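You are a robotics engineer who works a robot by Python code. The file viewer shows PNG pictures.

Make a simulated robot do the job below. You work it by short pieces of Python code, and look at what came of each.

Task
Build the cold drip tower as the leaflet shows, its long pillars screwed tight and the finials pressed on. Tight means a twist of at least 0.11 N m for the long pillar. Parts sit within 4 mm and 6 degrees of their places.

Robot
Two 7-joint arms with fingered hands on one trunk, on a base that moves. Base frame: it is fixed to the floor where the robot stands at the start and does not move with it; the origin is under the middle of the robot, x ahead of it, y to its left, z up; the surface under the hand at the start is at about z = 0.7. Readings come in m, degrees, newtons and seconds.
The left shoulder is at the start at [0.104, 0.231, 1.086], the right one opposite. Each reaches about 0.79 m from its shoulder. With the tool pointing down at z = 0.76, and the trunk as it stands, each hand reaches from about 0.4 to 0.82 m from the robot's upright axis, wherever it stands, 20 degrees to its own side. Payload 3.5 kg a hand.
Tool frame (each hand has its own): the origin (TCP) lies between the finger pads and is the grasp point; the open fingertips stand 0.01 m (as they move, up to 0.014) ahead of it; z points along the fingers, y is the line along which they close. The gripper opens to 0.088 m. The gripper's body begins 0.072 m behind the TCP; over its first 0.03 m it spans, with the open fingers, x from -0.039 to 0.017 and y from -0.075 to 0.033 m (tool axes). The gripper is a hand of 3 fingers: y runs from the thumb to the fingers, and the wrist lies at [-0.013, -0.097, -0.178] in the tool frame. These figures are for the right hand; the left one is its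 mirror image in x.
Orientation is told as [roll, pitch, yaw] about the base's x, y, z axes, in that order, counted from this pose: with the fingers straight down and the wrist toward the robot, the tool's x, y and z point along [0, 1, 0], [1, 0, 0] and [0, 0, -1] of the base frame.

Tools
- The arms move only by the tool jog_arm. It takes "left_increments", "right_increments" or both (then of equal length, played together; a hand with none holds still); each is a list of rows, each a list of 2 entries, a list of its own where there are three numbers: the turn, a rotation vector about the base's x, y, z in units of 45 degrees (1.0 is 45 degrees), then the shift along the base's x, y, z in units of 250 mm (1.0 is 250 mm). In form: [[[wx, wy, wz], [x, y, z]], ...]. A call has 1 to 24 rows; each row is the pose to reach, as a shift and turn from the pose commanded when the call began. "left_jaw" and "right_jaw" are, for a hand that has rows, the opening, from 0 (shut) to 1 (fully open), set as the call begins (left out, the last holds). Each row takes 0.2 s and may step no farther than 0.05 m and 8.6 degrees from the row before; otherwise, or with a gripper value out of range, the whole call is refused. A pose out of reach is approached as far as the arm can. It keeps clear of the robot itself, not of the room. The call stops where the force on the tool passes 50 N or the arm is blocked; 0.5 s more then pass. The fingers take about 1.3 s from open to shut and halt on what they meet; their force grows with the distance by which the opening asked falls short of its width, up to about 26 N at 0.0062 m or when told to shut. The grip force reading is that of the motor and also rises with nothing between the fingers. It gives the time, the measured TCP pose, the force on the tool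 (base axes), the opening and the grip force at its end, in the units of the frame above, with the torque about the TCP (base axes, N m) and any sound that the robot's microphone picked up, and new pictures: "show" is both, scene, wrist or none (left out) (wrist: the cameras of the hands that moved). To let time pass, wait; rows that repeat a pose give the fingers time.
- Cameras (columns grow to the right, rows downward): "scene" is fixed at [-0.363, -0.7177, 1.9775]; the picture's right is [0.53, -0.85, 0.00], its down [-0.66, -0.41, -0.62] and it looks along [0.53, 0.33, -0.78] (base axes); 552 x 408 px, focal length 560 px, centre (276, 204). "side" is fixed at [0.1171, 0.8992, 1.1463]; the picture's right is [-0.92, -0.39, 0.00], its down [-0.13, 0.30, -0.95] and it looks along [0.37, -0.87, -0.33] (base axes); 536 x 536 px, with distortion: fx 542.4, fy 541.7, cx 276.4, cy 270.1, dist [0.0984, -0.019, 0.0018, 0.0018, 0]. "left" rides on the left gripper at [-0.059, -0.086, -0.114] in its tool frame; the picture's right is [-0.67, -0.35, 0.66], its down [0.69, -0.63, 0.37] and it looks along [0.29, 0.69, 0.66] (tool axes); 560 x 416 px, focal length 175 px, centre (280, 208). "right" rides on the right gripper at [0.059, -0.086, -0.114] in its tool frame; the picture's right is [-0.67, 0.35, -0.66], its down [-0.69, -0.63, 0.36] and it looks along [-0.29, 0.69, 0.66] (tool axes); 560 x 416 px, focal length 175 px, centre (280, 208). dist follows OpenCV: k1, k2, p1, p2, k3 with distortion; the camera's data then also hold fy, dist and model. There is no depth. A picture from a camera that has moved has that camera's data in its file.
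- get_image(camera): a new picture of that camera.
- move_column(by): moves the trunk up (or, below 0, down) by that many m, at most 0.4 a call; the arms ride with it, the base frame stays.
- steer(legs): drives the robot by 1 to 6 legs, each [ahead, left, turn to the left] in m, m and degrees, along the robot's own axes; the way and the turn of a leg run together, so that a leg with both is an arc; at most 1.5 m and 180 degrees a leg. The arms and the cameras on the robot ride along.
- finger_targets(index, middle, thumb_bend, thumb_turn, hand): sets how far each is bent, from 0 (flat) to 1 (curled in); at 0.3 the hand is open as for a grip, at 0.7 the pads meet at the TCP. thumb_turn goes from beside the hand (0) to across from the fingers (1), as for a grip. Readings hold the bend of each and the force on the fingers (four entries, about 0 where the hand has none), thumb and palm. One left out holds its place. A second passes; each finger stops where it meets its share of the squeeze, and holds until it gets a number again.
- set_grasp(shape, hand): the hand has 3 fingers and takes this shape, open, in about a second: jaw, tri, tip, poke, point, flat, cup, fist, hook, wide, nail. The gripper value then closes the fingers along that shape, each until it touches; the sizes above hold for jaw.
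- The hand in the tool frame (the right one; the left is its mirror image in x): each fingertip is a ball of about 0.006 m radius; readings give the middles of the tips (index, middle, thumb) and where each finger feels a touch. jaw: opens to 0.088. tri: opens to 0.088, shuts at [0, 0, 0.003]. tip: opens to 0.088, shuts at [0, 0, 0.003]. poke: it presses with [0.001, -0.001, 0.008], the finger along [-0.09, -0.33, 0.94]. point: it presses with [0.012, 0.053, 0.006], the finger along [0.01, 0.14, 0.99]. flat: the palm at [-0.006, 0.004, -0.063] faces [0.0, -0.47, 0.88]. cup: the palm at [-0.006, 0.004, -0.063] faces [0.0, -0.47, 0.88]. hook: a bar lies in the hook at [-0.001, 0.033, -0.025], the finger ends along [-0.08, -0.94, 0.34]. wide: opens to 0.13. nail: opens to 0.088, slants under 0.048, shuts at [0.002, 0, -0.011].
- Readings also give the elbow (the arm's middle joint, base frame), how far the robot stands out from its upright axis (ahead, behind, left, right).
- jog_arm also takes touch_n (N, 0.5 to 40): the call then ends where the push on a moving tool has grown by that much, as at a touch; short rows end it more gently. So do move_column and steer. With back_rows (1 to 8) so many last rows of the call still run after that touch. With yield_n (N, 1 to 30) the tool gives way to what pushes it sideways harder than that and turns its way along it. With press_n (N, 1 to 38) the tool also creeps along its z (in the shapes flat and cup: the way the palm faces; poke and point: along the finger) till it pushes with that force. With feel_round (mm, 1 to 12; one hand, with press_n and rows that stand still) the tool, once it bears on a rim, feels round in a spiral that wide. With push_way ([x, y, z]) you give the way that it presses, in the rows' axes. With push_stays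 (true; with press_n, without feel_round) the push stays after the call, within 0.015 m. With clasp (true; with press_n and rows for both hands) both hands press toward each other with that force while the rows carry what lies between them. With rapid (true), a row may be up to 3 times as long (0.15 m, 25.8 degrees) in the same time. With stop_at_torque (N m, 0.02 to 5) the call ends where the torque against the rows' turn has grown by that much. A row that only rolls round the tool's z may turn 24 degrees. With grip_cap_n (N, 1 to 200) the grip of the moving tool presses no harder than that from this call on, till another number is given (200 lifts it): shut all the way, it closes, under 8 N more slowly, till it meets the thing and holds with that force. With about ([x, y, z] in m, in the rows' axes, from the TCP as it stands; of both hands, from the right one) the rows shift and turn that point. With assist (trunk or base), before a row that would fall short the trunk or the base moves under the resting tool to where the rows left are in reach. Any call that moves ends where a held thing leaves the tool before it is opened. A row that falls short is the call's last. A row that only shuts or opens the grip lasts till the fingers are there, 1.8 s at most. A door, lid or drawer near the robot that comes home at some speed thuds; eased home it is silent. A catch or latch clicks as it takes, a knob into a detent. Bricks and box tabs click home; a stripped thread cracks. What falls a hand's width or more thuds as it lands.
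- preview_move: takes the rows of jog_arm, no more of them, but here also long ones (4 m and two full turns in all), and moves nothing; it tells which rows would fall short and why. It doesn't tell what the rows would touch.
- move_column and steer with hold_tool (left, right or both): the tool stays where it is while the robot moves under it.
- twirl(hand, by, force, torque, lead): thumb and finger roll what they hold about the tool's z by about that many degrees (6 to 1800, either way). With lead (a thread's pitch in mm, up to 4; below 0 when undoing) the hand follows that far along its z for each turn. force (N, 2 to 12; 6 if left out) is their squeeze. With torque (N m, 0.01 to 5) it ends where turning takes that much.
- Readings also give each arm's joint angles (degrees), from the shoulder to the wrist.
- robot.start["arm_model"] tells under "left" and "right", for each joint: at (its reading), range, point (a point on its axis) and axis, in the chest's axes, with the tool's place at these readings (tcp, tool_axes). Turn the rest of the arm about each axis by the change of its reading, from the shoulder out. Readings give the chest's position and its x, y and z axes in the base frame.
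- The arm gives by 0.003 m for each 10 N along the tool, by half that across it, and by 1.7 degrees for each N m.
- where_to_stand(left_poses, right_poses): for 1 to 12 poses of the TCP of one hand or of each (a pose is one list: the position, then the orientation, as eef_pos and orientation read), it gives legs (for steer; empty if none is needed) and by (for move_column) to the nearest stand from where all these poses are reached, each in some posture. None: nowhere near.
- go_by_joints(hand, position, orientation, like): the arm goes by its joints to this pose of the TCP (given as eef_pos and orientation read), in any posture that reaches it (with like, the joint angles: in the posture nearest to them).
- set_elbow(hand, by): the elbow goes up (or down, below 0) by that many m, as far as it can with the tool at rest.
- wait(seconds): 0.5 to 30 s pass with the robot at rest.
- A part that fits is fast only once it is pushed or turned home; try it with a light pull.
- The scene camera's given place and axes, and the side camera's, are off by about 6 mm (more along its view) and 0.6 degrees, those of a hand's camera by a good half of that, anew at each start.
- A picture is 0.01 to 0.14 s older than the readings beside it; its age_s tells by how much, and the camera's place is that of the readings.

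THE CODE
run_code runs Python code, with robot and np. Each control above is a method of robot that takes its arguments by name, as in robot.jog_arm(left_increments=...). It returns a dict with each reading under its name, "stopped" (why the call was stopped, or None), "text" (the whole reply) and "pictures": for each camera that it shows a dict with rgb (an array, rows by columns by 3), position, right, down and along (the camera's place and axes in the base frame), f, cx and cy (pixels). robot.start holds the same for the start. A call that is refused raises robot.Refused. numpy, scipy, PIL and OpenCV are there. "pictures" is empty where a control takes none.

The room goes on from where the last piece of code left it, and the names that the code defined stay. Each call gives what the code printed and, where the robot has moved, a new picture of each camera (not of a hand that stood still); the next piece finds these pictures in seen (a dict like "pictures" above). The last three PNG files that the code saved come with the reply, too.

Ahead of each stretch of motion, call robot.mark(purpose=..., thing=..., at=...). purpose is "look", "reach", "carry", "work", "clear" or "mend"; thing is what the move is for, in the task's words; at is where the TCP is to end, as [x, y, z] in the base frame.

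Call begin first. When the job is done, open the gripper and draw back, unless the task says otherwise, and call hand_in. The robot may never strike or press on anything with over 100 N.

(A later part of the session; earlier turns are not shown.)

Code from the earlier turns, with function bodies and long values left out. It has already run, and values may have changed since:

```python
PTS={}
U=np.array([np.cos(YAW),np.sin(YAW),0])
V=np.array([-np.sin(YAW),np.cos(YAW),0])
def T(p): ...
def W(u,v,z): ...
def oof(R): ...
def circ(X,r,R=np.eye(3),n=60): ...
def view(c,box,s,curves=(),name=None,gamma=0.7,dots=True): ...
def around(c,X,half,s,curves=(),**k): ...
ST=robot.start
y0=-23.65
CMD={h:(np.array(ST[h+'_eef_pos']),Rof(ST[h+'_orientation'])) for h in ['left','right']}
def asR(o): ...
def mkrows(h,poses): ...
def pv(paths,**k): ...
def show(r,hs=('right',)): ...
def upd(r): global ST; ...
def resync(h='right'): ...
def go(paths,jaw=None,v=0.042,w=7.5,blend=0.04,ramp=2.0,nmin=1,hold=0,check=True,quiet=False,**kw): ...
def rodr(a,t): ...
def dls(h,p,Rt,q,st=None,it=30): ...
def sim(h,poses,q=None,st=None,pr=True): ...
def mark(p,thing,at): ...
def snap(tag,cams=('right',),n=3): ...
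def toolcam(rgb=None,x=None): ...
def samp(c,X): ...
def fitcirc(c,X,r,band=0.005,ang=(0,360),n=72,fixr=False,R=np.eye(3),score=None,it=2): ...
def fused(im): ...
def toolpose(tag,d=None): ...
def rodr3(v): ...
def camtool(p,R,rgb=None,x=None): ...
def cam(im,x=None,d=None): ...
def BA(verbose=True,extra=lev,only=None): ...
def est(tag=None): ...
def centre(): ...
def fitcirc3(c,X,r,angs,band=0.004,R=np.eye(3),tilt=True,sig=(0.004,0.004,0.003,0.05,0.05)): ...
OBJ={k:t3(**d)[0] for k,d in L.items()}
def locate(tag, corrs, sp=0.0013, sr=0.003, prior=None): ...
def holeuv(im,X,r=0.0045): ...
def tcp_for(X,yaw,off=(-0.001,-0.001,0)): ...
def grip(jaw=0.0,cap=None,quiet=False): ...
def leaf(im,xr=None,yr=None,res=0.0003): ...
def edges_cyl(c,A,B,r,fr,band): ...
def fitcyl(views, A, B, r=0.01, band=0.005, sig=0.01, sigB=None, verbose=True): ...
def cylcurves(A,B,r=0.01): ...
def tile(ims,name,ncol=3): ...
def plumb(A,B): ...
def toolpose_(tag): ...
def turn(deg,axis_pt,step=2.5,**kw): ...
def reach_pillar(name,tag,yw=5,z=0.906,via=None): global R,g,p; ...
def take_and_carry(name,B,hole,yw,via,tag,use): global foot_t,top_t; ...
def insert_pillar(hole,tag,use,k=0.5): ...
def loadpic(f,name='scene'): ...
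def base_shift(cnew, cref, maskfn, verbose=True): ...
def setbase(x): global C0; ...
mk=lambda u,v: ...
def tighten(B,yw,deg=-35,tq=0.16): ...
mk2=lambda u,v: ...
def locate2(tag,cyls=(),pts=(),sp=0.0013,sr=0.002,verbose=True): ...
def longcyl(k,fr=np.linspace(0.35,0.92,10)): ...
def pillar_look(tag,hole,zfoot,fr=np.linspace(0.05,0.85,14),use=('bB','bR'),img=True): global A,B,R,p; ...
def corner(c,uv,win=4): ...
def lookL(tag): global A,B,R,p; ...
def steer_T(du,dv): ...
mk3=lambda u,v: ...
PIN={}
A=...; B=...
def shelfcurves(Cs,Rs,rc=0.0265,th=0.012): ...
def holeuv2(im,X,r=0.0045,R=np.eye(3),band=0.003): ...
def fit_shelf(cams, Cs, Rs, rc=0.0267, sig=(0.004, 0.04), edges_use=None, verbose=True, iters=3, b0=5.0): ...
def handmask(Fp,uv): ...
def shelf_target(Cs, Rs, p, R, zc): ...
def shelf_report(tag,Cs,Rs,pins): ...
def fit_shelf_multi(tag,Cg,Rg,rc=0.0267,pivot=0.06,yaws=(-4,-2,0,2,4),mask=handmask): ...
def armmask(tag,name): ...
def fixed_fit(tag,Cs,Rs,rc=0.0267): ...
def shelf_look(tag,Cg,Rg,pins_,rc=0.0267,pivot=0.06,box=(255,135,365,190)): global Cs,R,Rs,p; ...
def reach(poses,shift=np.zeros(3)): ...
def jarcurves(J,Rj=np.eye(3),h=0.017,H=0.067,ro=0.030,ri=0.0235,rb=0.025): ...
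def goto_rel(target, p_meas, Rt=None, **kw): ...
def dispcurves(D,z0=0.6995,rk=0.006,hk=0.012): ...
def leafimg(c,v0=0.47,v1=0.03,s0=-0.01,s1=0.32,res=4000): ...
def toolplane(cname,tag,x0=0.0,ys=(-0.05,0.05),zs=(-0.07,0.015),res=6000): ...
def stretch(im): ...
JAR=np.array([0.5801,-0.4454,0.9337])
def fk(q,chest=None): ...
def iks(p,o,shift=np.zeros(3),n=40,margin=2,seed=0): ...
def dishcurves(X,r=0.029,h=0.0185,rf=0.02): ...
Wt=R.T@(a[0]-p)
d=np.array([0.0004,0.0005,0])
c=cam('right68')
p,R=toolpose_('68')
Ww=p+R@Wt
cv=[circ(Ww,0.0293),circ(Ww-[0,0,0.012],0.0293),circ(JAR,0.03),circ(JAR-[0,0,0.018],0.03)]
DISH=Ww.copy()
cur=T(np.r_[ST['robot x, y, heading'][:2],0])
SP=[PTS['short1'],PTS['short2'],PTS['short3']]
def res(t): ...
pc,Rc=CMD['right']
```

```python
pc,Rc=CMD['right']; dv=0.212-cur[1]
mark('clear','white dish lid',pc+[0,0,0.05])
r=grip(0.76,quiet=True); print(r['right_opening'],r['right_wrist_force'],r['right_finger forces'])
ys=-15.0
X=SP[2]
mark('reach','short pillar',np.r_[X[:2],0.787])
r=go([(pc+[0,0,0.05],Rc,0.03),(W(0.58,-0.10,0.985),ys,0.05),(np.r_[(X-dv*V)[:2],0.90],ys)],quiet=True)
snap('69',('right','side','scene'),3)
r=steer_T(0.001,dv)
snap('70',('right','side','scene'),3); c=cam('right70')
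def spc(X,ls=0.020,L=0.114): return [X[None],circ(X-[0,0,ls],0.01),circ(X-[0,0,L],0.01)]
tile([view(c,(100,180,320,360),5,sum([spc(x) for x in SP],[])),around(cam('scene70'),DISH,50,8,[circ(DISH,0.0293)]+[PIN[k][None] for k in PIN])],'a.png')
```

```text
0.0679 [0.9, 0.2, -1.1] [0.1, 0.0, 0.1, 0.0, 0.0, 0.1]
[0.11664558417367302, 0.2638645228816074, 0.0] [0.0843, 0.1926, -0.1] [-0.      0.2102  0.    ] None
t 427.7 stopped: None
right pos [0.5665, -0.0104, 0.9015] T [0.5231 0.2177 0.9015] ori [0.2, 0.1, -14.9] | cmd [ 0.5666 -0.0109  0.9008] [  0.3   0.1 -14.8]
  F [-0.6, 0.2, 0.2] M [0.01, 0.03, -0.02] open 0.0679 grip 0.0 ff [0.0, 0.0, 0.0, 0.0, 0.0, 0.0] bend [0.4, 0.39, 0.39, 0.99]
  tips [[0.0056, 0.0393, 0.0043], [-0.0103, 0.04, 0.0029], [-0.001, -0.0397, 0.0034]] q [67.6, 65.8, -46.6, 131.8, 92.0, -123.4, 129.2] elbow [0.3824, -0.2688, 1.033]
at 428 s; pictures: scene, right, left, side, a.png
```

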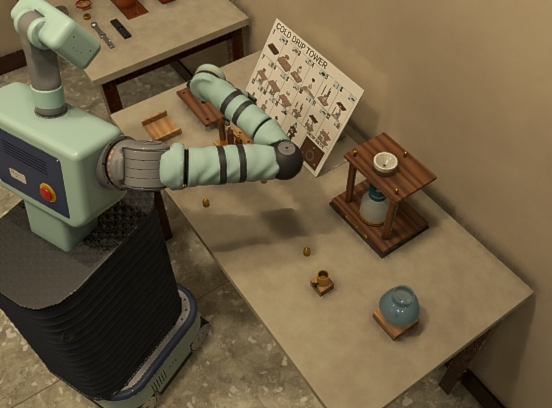

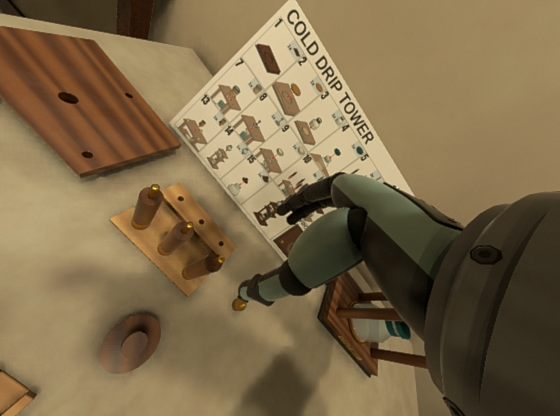

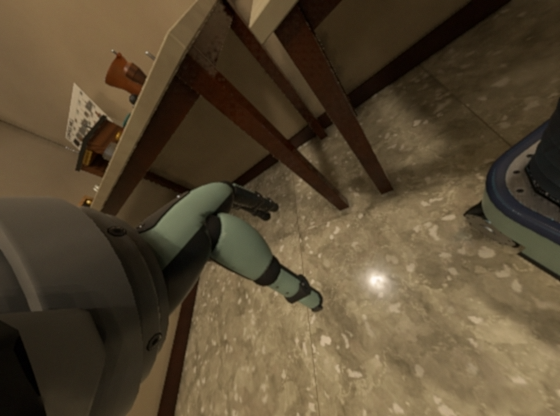

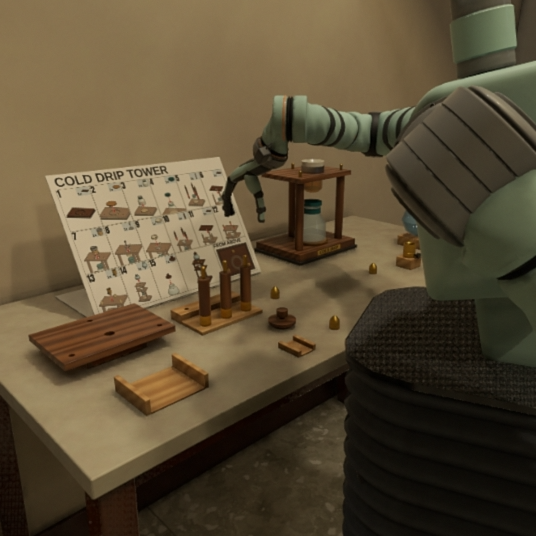

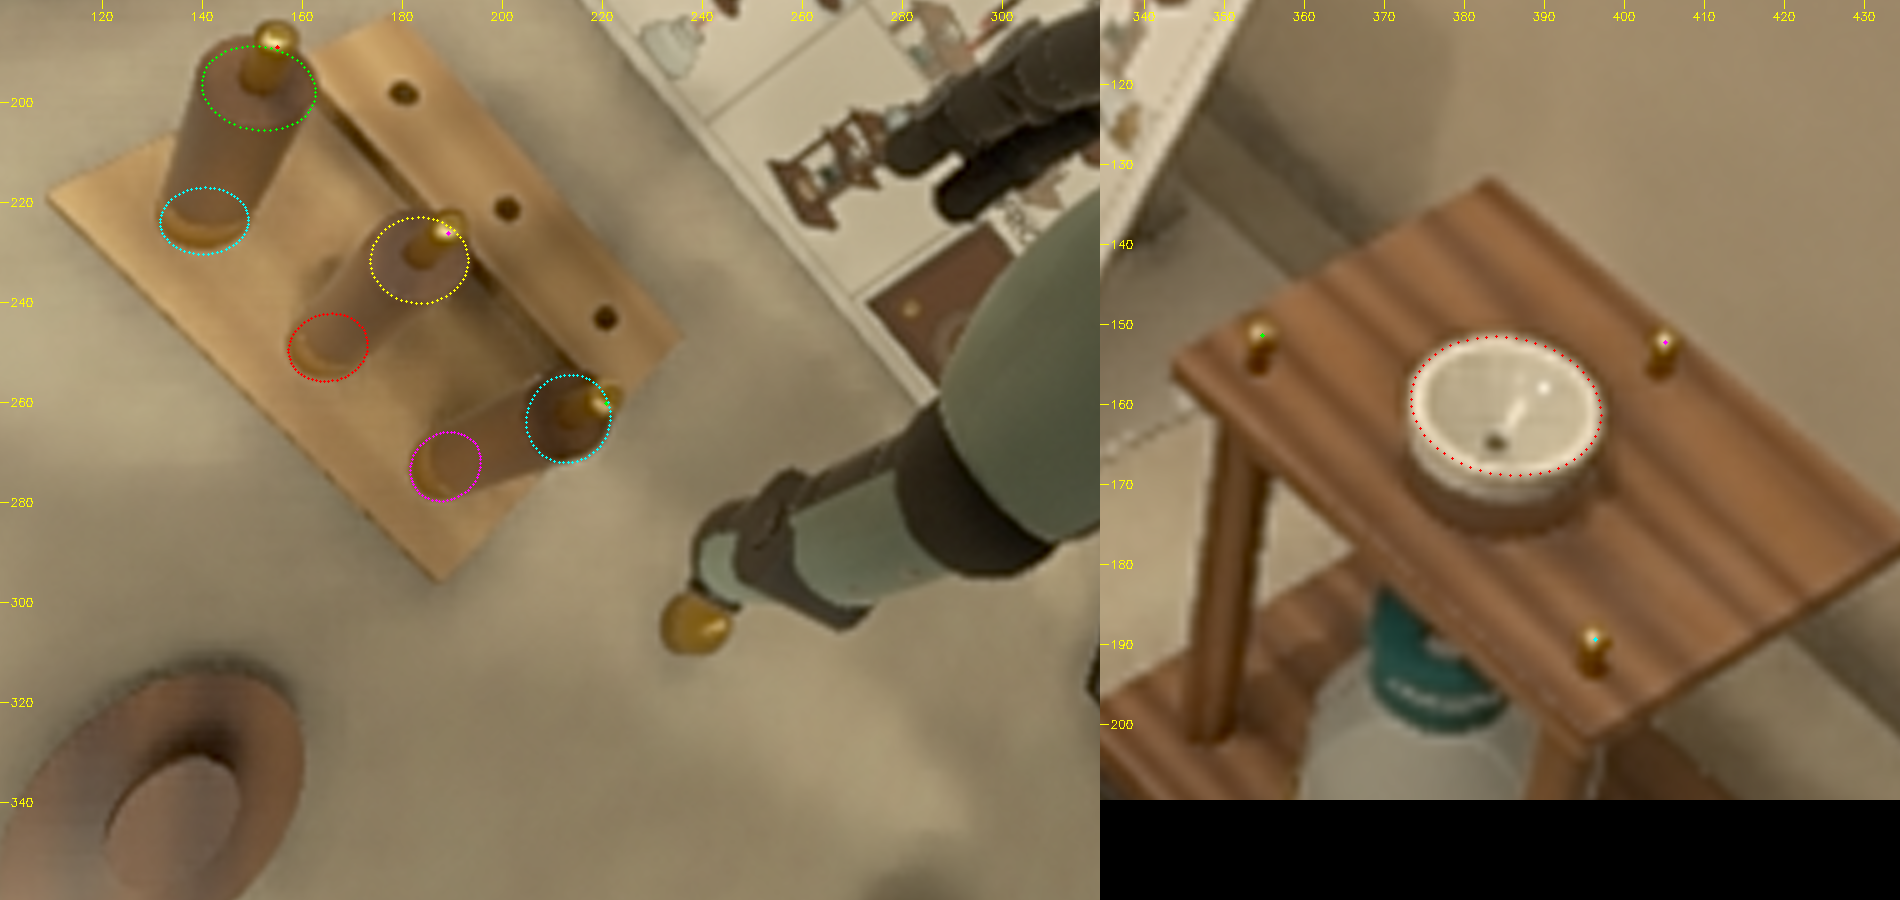

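```python
p,R=toolpose_('70'); c=cam('right70')
def pick_short(X,p,ys,zt=0.787):
    pc,Rc=CMD['right']; pm=(p+np.array(ST['right_eef_pos'])+pc)/3
    tg=tcp_for(np.r_[X[:2],zt],ys,off=(-0.0018,-0.0008,0)); d=tg-pm; print('target',tg,'d',d)
    mark('reach','short pillar',tg)
    r=go([(np.r_[(pc+d)[:2],min(pc[2]-0.01,0.85)],ys,0.02),(pc+d,ys)],jaw=0.45,v=0.022,quiet=True)
    print(r['right_eef_pos'],r['right_wrist_force'],r['right_opening'],r['stopped'])
    return r
offs=[]
for X in SP:
    a=fitcirc(c,X-[0,0,0.020],0.01,band=0.002,fixr=True,it=3); print(a[0]-X,a[3]); offs.append(a[0]-X)
off=np.mean(offs,0)*[1,1,0]
r=pick_short(SP[2]+0.6*off,p,ys)
snap('71',('right','side'),3); c=cam('right71'); p,R=toolpose_('71'); print(R.T@(SP[2]-p))
tile([around(c,SP[2]-[0,0,0.04],60,8,spc(SP[2])),around(cam('side71'),SP[2]-[0,0,0.04],40,11,spc(SP[2]))],'a.png')
```

```text
[ 0.0004  0.0015 -0.02  ] 0.0005823363024258701
[ 0.0004  0.0005 -0.02  ] 0.0007666149633121355
[ 0.0003  0.0005 -0.02  ] 0.0006606785071381332
target [ 0.5639 -0.0021  0.787 ] d [-0.0026  0.0086 -0.1141]
[0.5642, -0.003, 0.7889] [0.8, 0.3, -0.2] 0.0396 None
[-0.0014 -0.001  -0.0316]
at 430 s; pictures: scene, right, side, a.png
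```

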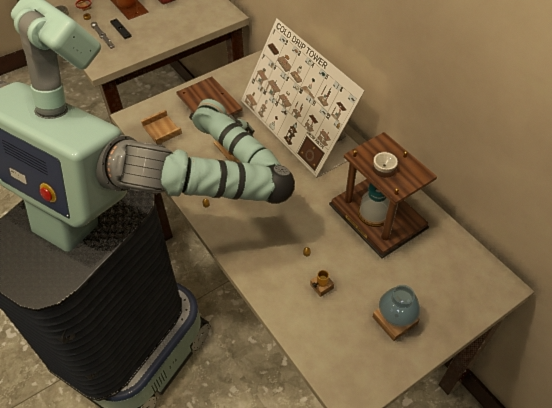

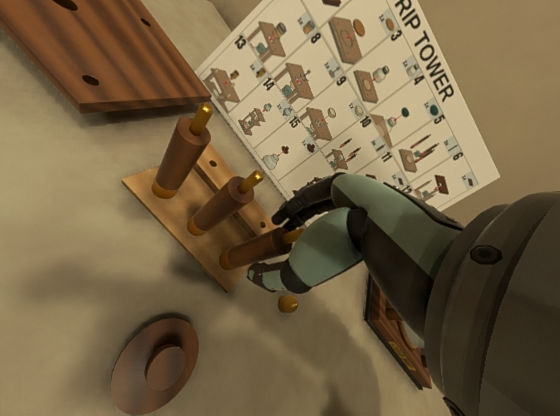

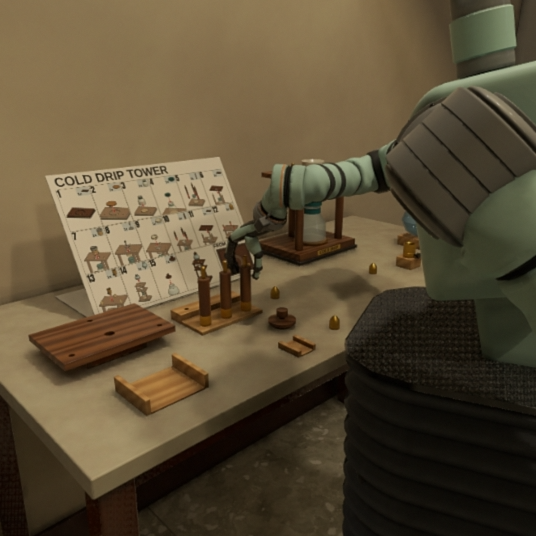

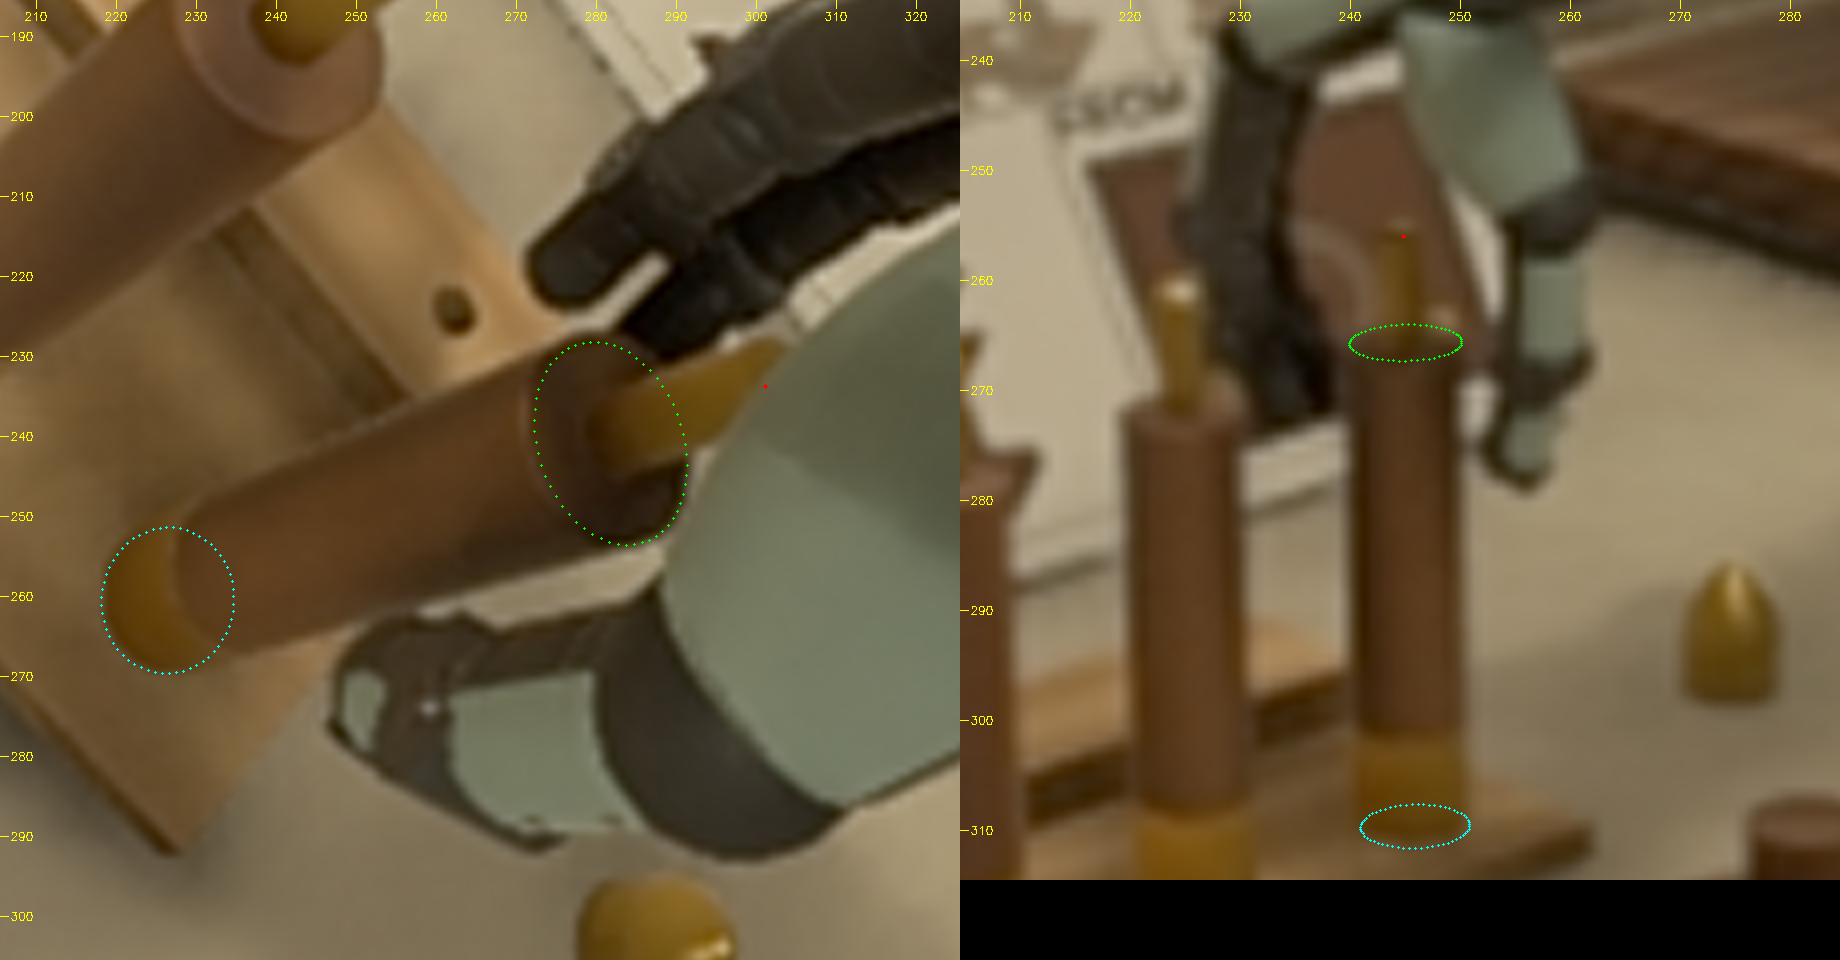

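```python
pc,Rc=CMD['right']
r=go([(pc,Rc)],jaw=0.0,hold=7,grip_cap_n=12)
snap('72',('right','side'),3); c=cam('right72'); p,R=toolpose_('72')
tile([around(c,SP[2]-[0,0,0.04],60,8,spc(SP[2])),around(cam('side72'),SP[2]-[0,0,0.04],40,11,spc(SP[2]))],'a.png')
```

```text
t 432.5 stopped: None
right pos [0.5643, -0.0031, 0.7891] T [0.5181 0.2235 0.7891] ori [-0.3, -0.2, -14.8] | cmd [ 0.564  -0.0023  0.7868] [  0.   0. -15.]
  F [0.5, 0.8, -0.1] M [0.0, -0.03, 0.0] open 0.0157 grip 8.3 ff [5.1, 2.7, 0.1, 0.1, 7.6, 0.1] bend [0.64, 0.65, 0.62, 1.0]
  tips [[0.0048, 0.0127, 0.0038], [-0.0095, 0.0122, 0.0028], [0.0, -0.0148, 0.0019]] q [54.0, 58.3, -53.7, 127.0, 66.0, -113.0, 123.9] elbow [0.3624, -0.2585, 0.9628]
  > left_mean force: [0.02, -0.12, 0.02]
  > right_mean force: [0.14, -0.03, 0.18]
  > right_touch: [[0.0038, 0.0093, 0.0026], [-0.0066, 0.0087, 0.0029], [0.0006, -0.0106, 0.0024]]
  > right joints allow a turn about the tool's z of: [20.0, -320.0]
at 433 s; pictures: scene, right, side, a.png
```

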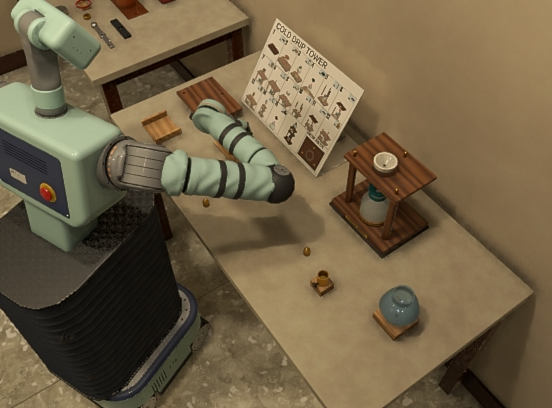

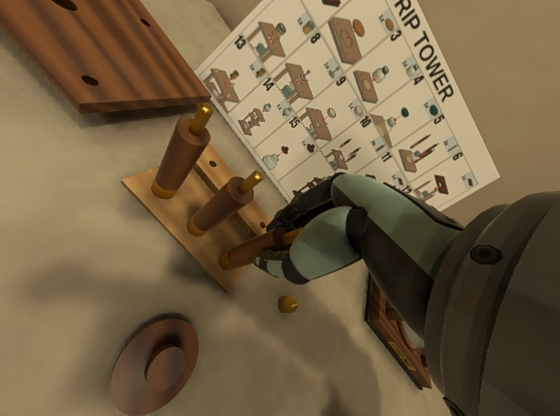

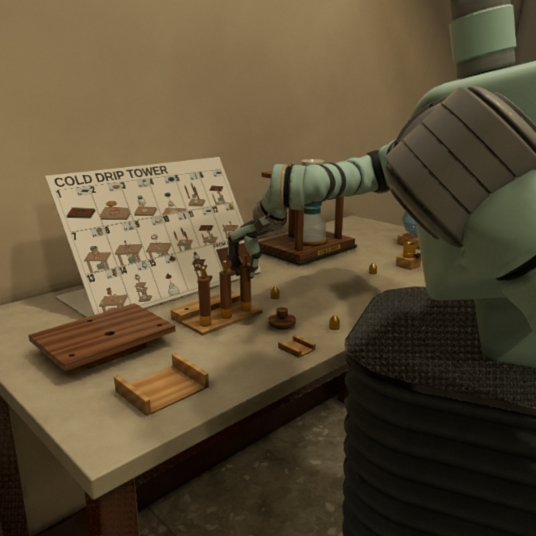

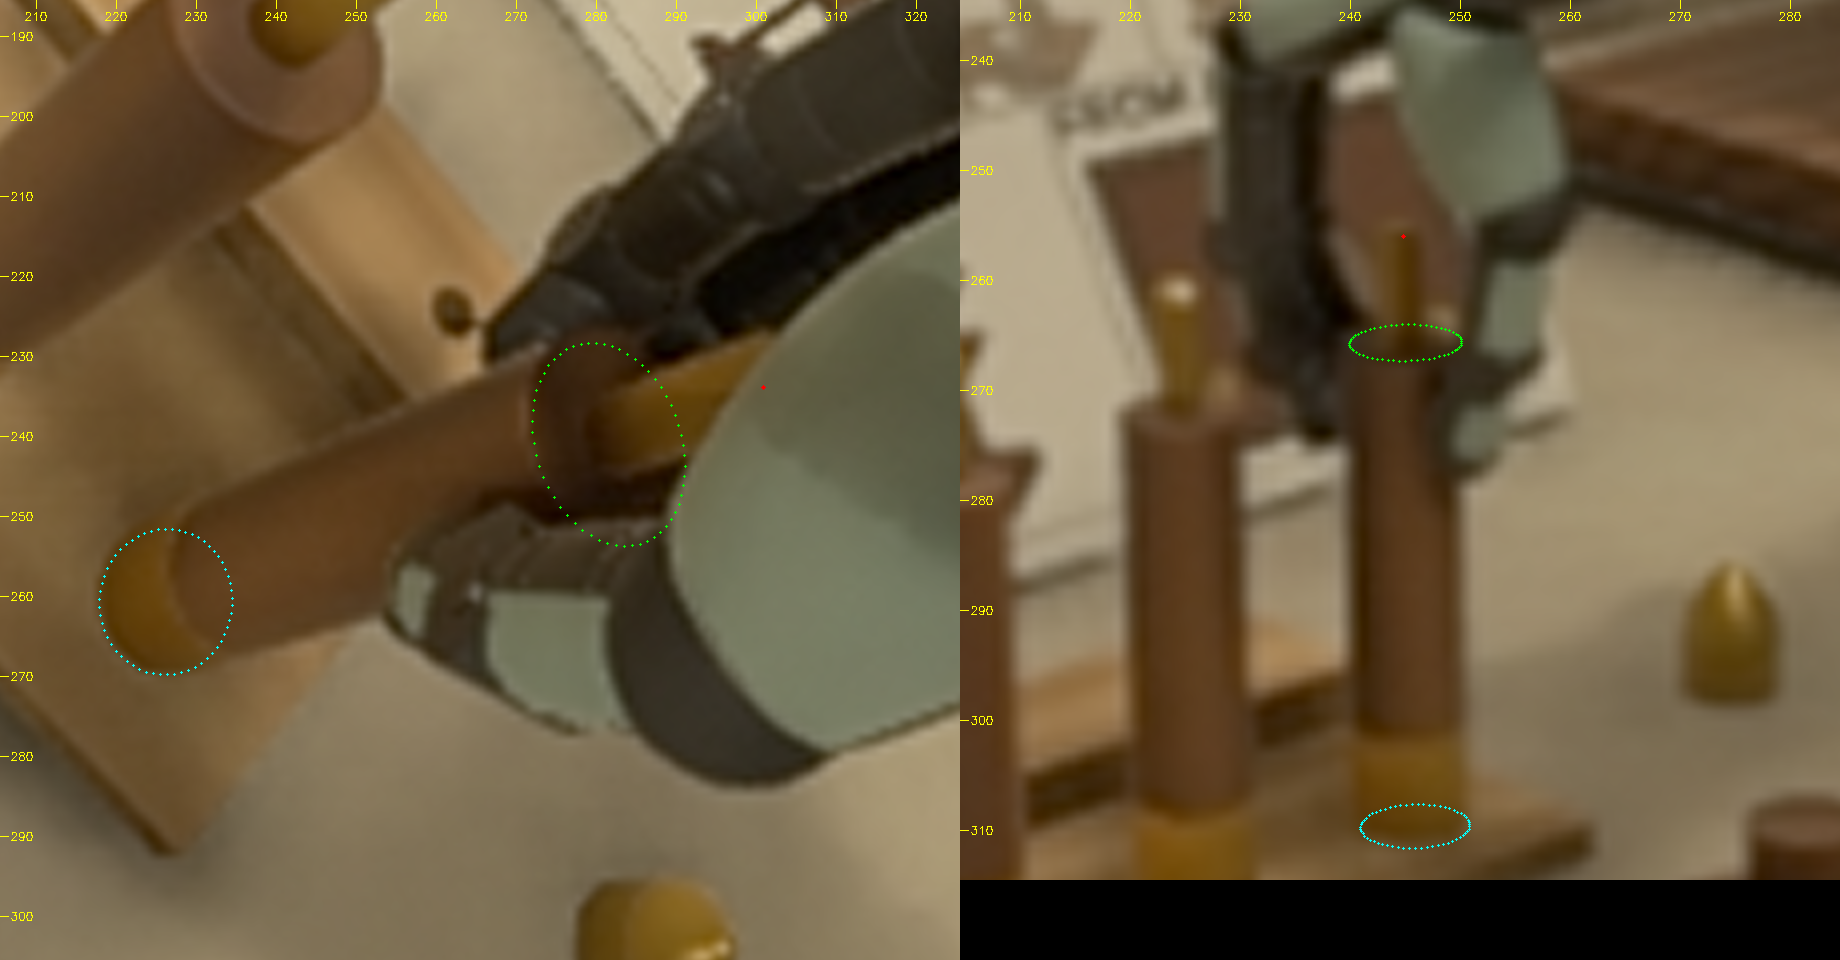

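```python
def short_in_tool(X,p,R):
    return R.T@(np.r_[X[:2],0.7055]-p), R.T@(np.r_[X[:2],0.799]-p)
def carry_short(k,At,yt=-24.0):
    pc,Rc=CMD['right']; tg=np.r_[PIN[k][:2],0.9385]-asR(yt)@At; print('hover',tg)
    mark('carry','short pillar',tg-[0,0,0.023])
    Tc=T(pc); Tt=T(tg)
    wps=[(pc+[0,0,0.11],Rc,0.06),(W(0.5*Tc[0]+0.5*Tt[0]-0.03,0.5*Tc[1]+0.5*max(Tt[1],-0.12),1.055),yt,0.09),(np.r_[tg[:2],1.055],yt,0.025),(tg,yt)]
    return go(wps,v=0.038)
def look_short(tag,k,At,Bt,show_=True):
    global p,R,A,B
    snap(tag,('right','side','scene'),4); p,R=toolpose_(tag); c=cam('right'+tag); A=p+R@At; B=p+R@Bt
    cv=[circ(A,0.01),circ(B,0.01),PIN[k][None],circ(np.r_[PIN[k][:2],0.9154],0.0045)]+[PIN[j][None] for j in PIN]
    tile([around(c,A+[0,0,0.01],40,11,cv),around(cam('side'+tag),A+[0,0,0.03],30,15,cv)],'a.png')
    print('tool',p,oof(R).round(2),'foot-pin',((A-PIN[k])*1000).round(1))
At,Bt=short_in_tool(SP[2]+[0.0002,0.0004,0],p,R); print(At,Bt)
r=carry_short('bB',At)
look_short('73','bB',At,Bt)
```

```text
[-0.0005 -0.0013  0.0825] [-0.0009 -0.0011 -0.011 ]
hover [ 0.6472 -0.4727  1.021 ]
t 437.7 stopped: None
right pos [0.6485, -0.4726, 1.023] T [ 0.7836 -0.1728  1.023 ] ori [-0.3, 0.1, -24.0] | cmd [ 0.6472 -0.4727  1.021 ] [  0.   0. -24.]
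  F [-0.3, -0.3, -0.4] M [-0.03, 0.02, 0.01] open 0.015 grip 11.6 ff [8.0, 4.8, 0.1, 0.1, 11.1, 0.0] bend [0.64, 0.65, 0.62, 1.0]
  tips [[0.0048, 0.0127, 0.0038], [-0.0085, 0.0113, 0.0028], [0.0, -0.0148, 0.0019]] q [65.4, 82.9, -16.8, 48.5, 94.9, -92.0, 28.1] elbow [0.319, -0.317, 1.0971]
  > right_touch: [[0.0039, 0.0095, 0.0034], [-0.0066, 0.0093, 0.0028], [0.0002, -0.0107, 0.0021]]
  > right joints allow a turn about the tool's z of: [70.0, -20.0]
tool [ 0.6489 -0.4725  1.023 ] [ -0.24   0.09 -23.96] foot-pin [ 1.4 -0.1 10.7]
at 438 s; pictures: scene, right, side, a.png
```

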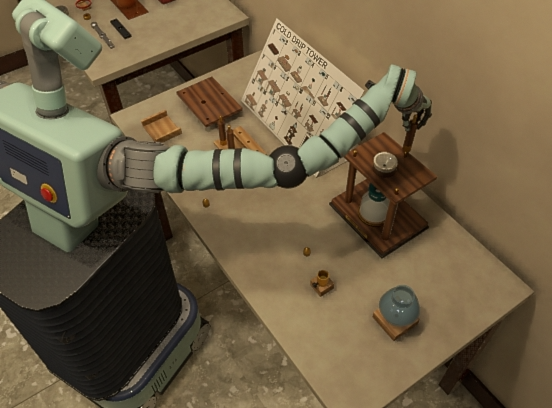

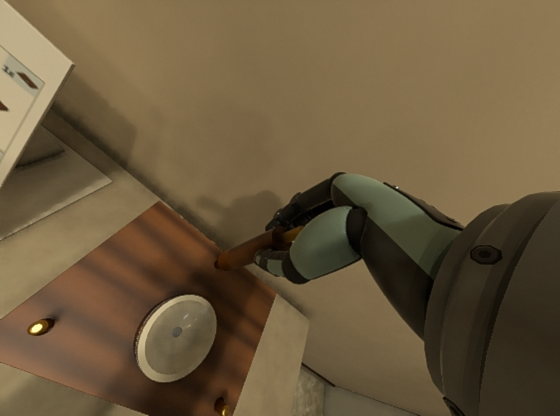

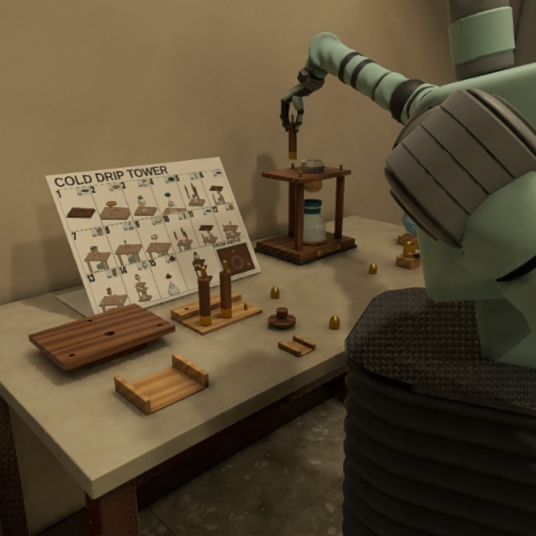

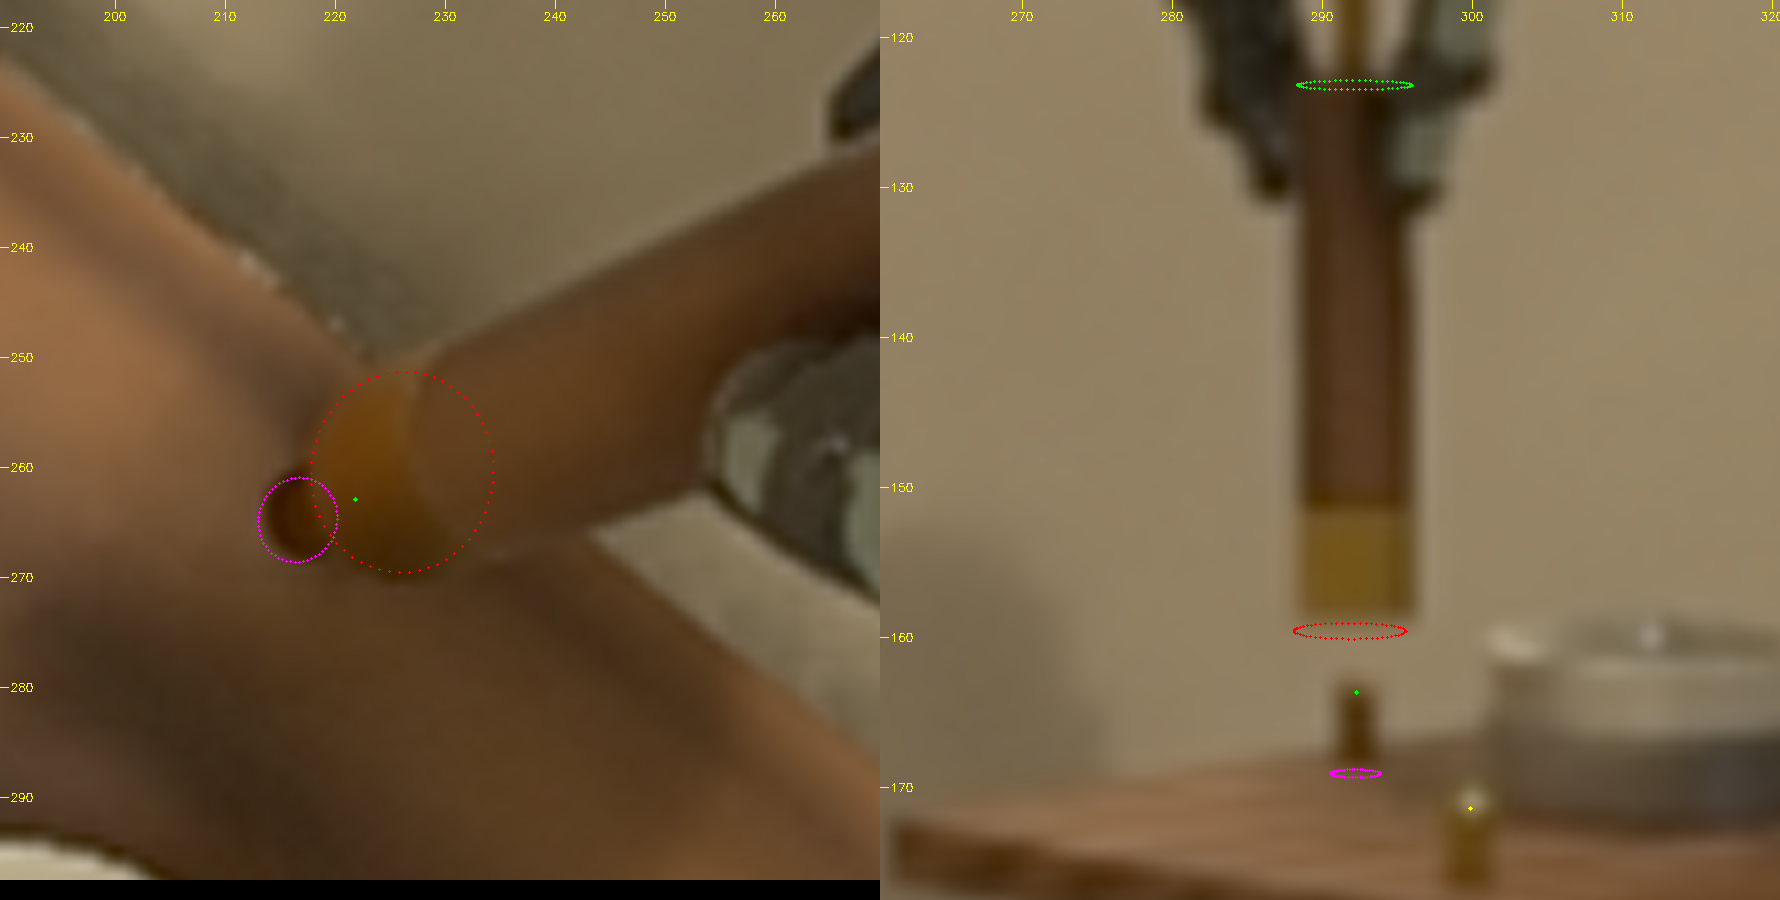

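```python
At=At*[1,1,0]+[0,0,0.080]
pc,Rc=CMD['right']
mark('carry','short pillar',pc-[0,0,0.027])
r=go([(pc+[-0.0003,0.0002,-0.032],Rc)],v=0.0035,touch_n=4.0)
look_short('74','bB',At,Bt)
```

```text
t 440.4 stopped: stopped in row 11 (right hand): the force on the tool changed by as much as was asked; the commanded pose now lies on the row's line, as far along as the tool got
right pos [0.6461, -0.4716, 0.9974] T [ 0.781  -0.1728  0.9974] ori [-0.3, 0.1, -24.0] | cmd [ 0.6461 -0.4716  0.9974] [ -0.3   0.1 -24. ]
  F [0.2, 0.2, 1.2] M [0.0, 0.01, -0.03] open 0.0158 grip 12.0 ff [8.5, 4.8, 0.0, 0.0, 11.5, 0.0] bend [0.65, 0.66, 0.62, 1.0]
  tips [[0.0041, 0.012, 0.0027], [-0.0085, 0.0113, 0.0028], [0.0, -0.0148, 0.0019]] q [59.0, 83.2, -15.5, 51.6, 95.3, -87.7, 28.4] elbow [0.3109, -0.3184, 1.0854]
  > right_touch: [[0.0034, 0.0101, 0.0031], [-0.0071, 0.0089, 0.0034], [0.0002, -0.0116, 0.0023]]
  > right joints allow a turn about the tool's z of: [80.0, -30.0]
  > stopped in row 11 (right hand): the force on the tool changed by as much as was asked; the commanded pose now lies on the row's line, as far along as the tool got
tool [ 0.6466 -0.4718  0.9976] [ -0.22   0.05 -24.  ] foot-pin [ -0.9   0.6 -12.3]
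at 440 s; pictures: scene, right, side, a.png
```

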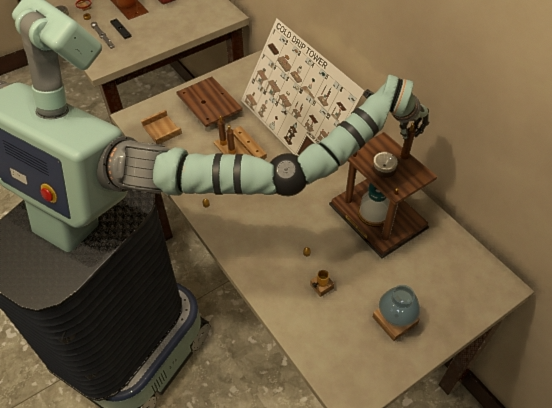

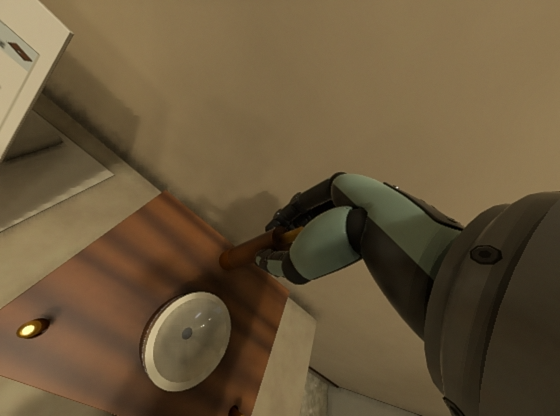

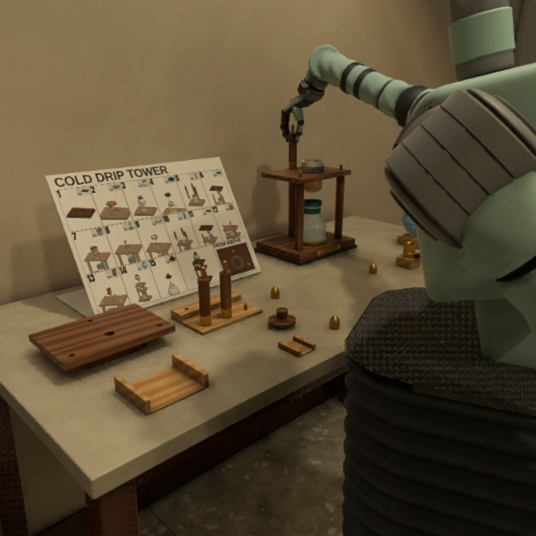

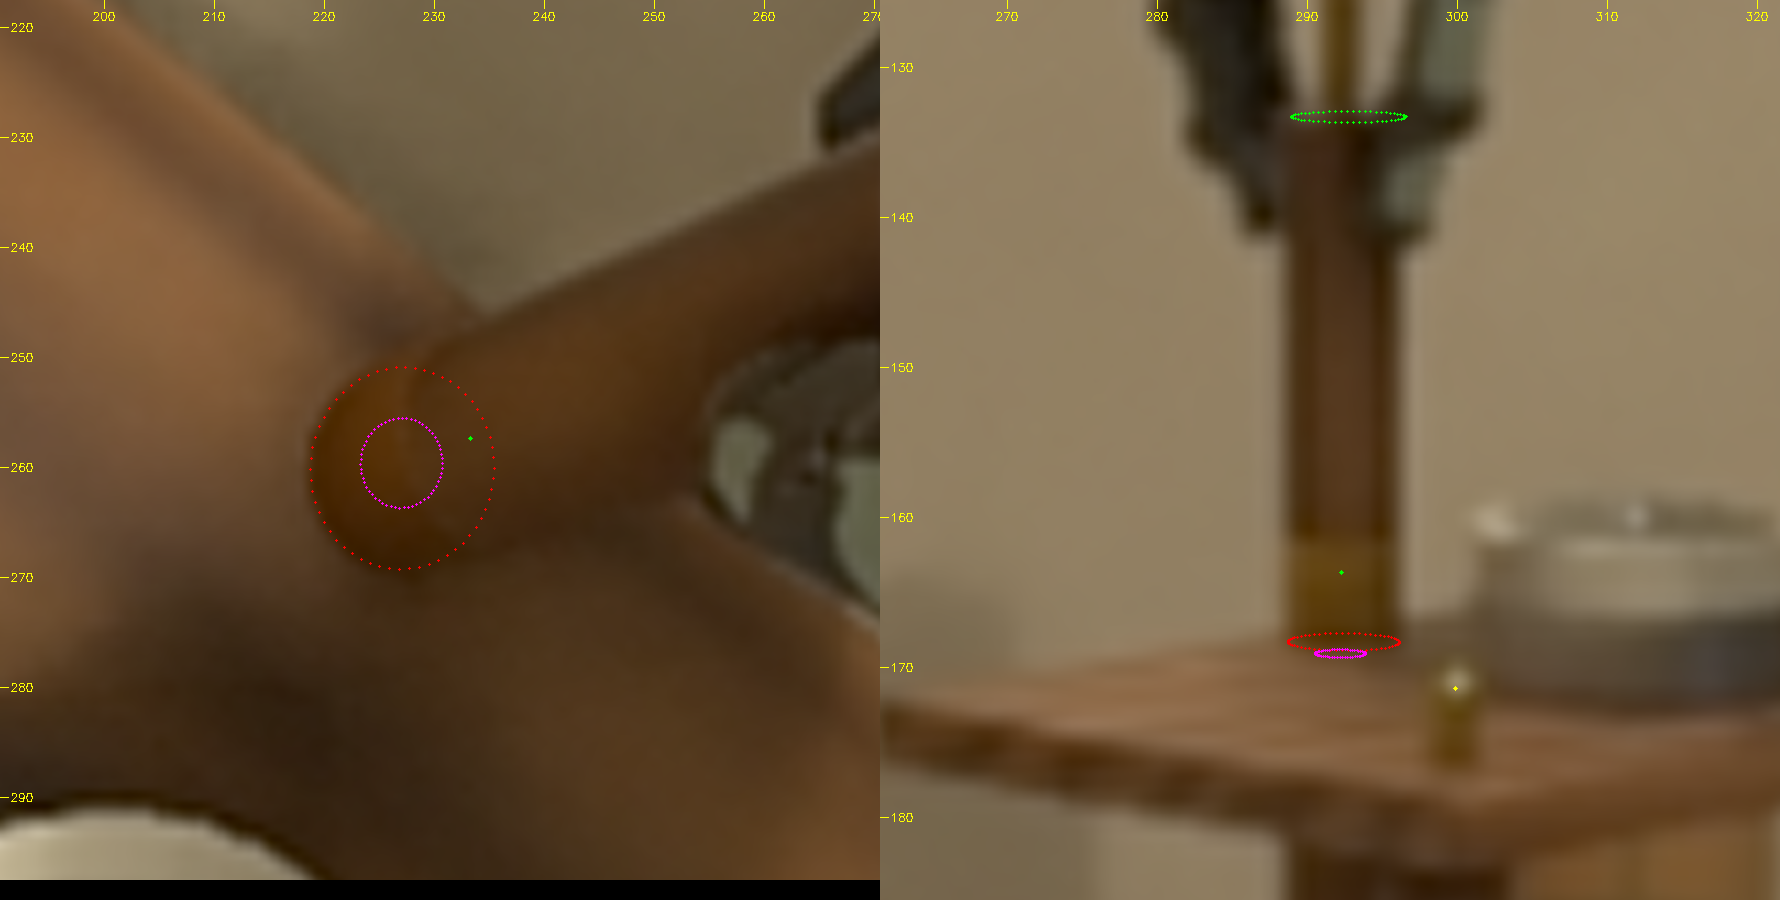

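```python
def leave_and_hover(X,ys=-15.0,zh=0.85):
    pc,Rc=CMD['right']
    mark('clear','short pillar',pc+[0,0,0.06])
    r=grip(0.45,quiet=True); print(r['right_opening'],r['right_wrist_force'],r['right_finger forces'])
    hov=tcp_for(np.r_[X[:2],zh],ys,off=(-0.0018,-0.0008,0))
    mark('reach','short pillar',np.r_[hov[:2],0.787])
    Tc=T(pc); Th=T(hov)
    return go([(np.r_[pc[:2],1.075],Rc,0.025),(W(0.58,0.5*Tc[1]+0.5*Th[1],1.06),ys,0.1),(hov+[0,0,0.06],ys,0.05),(hov,ys)],v=0.042)
r=leave_and_hover(SP[1])
snap('75',('right','side','scene'),3); c=cam('right75'); p,R=toolpose_('75'); print(p)
def spc(X,ls=0.020,L=0.1115): return [X[None],circ(X-[0,0,ls],0.01),circ(X-[0,0,L],0.01)]
TB=np.r_[PIN['bB'][:2],0.9154+0.1115]
tile([around(c,SP[1]-[0,0,0.04],50,9,spc(SP[1])+spc(SP[0])),around(cam('side75'),TB-[0,0,0.05],30,15,spc(TB))],'a.png')
```

```text
0.0377 [0.4, -0.2, 0.7] [0.0, 0.0, 0.0, 0.1, 0.1, 0.0]
t 446.8 stopped: None
right pos [0.5838, 0.0441, 0.8499] T [0.5171 0.2746 0.8499] ori [0.1, -0.3, -14.9] | cmd [0.5837 0.043  0.85  ] [  0.   0. -15.]
  F [-0.1, -0.4, 0.0] M [0.02, 0.03, -0.03] open 0.038 grip 0.0 ff [0.0, 0.1, 0.0, 0.1, 0.0, 0.1] bend [0.53, 0.53, 0.54, 1.0]
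  tips [[0.0053, 0.025, 0.0028], [-0.0101, 0.0251, 0.003], [0.0002, -0.0259, 0.0027]] q [68.7, 53.2, -55.3, 124.6, 82.4, -125.0, 133.6] elbow [0.4138, -0.2189, 0.9922]
  > right joints allow a turn about the tool's z of: [20.0, -170.0]
[0.5849 0.0439 0.8496]
at 447 s; pictures: scene, right, side, a.png
```

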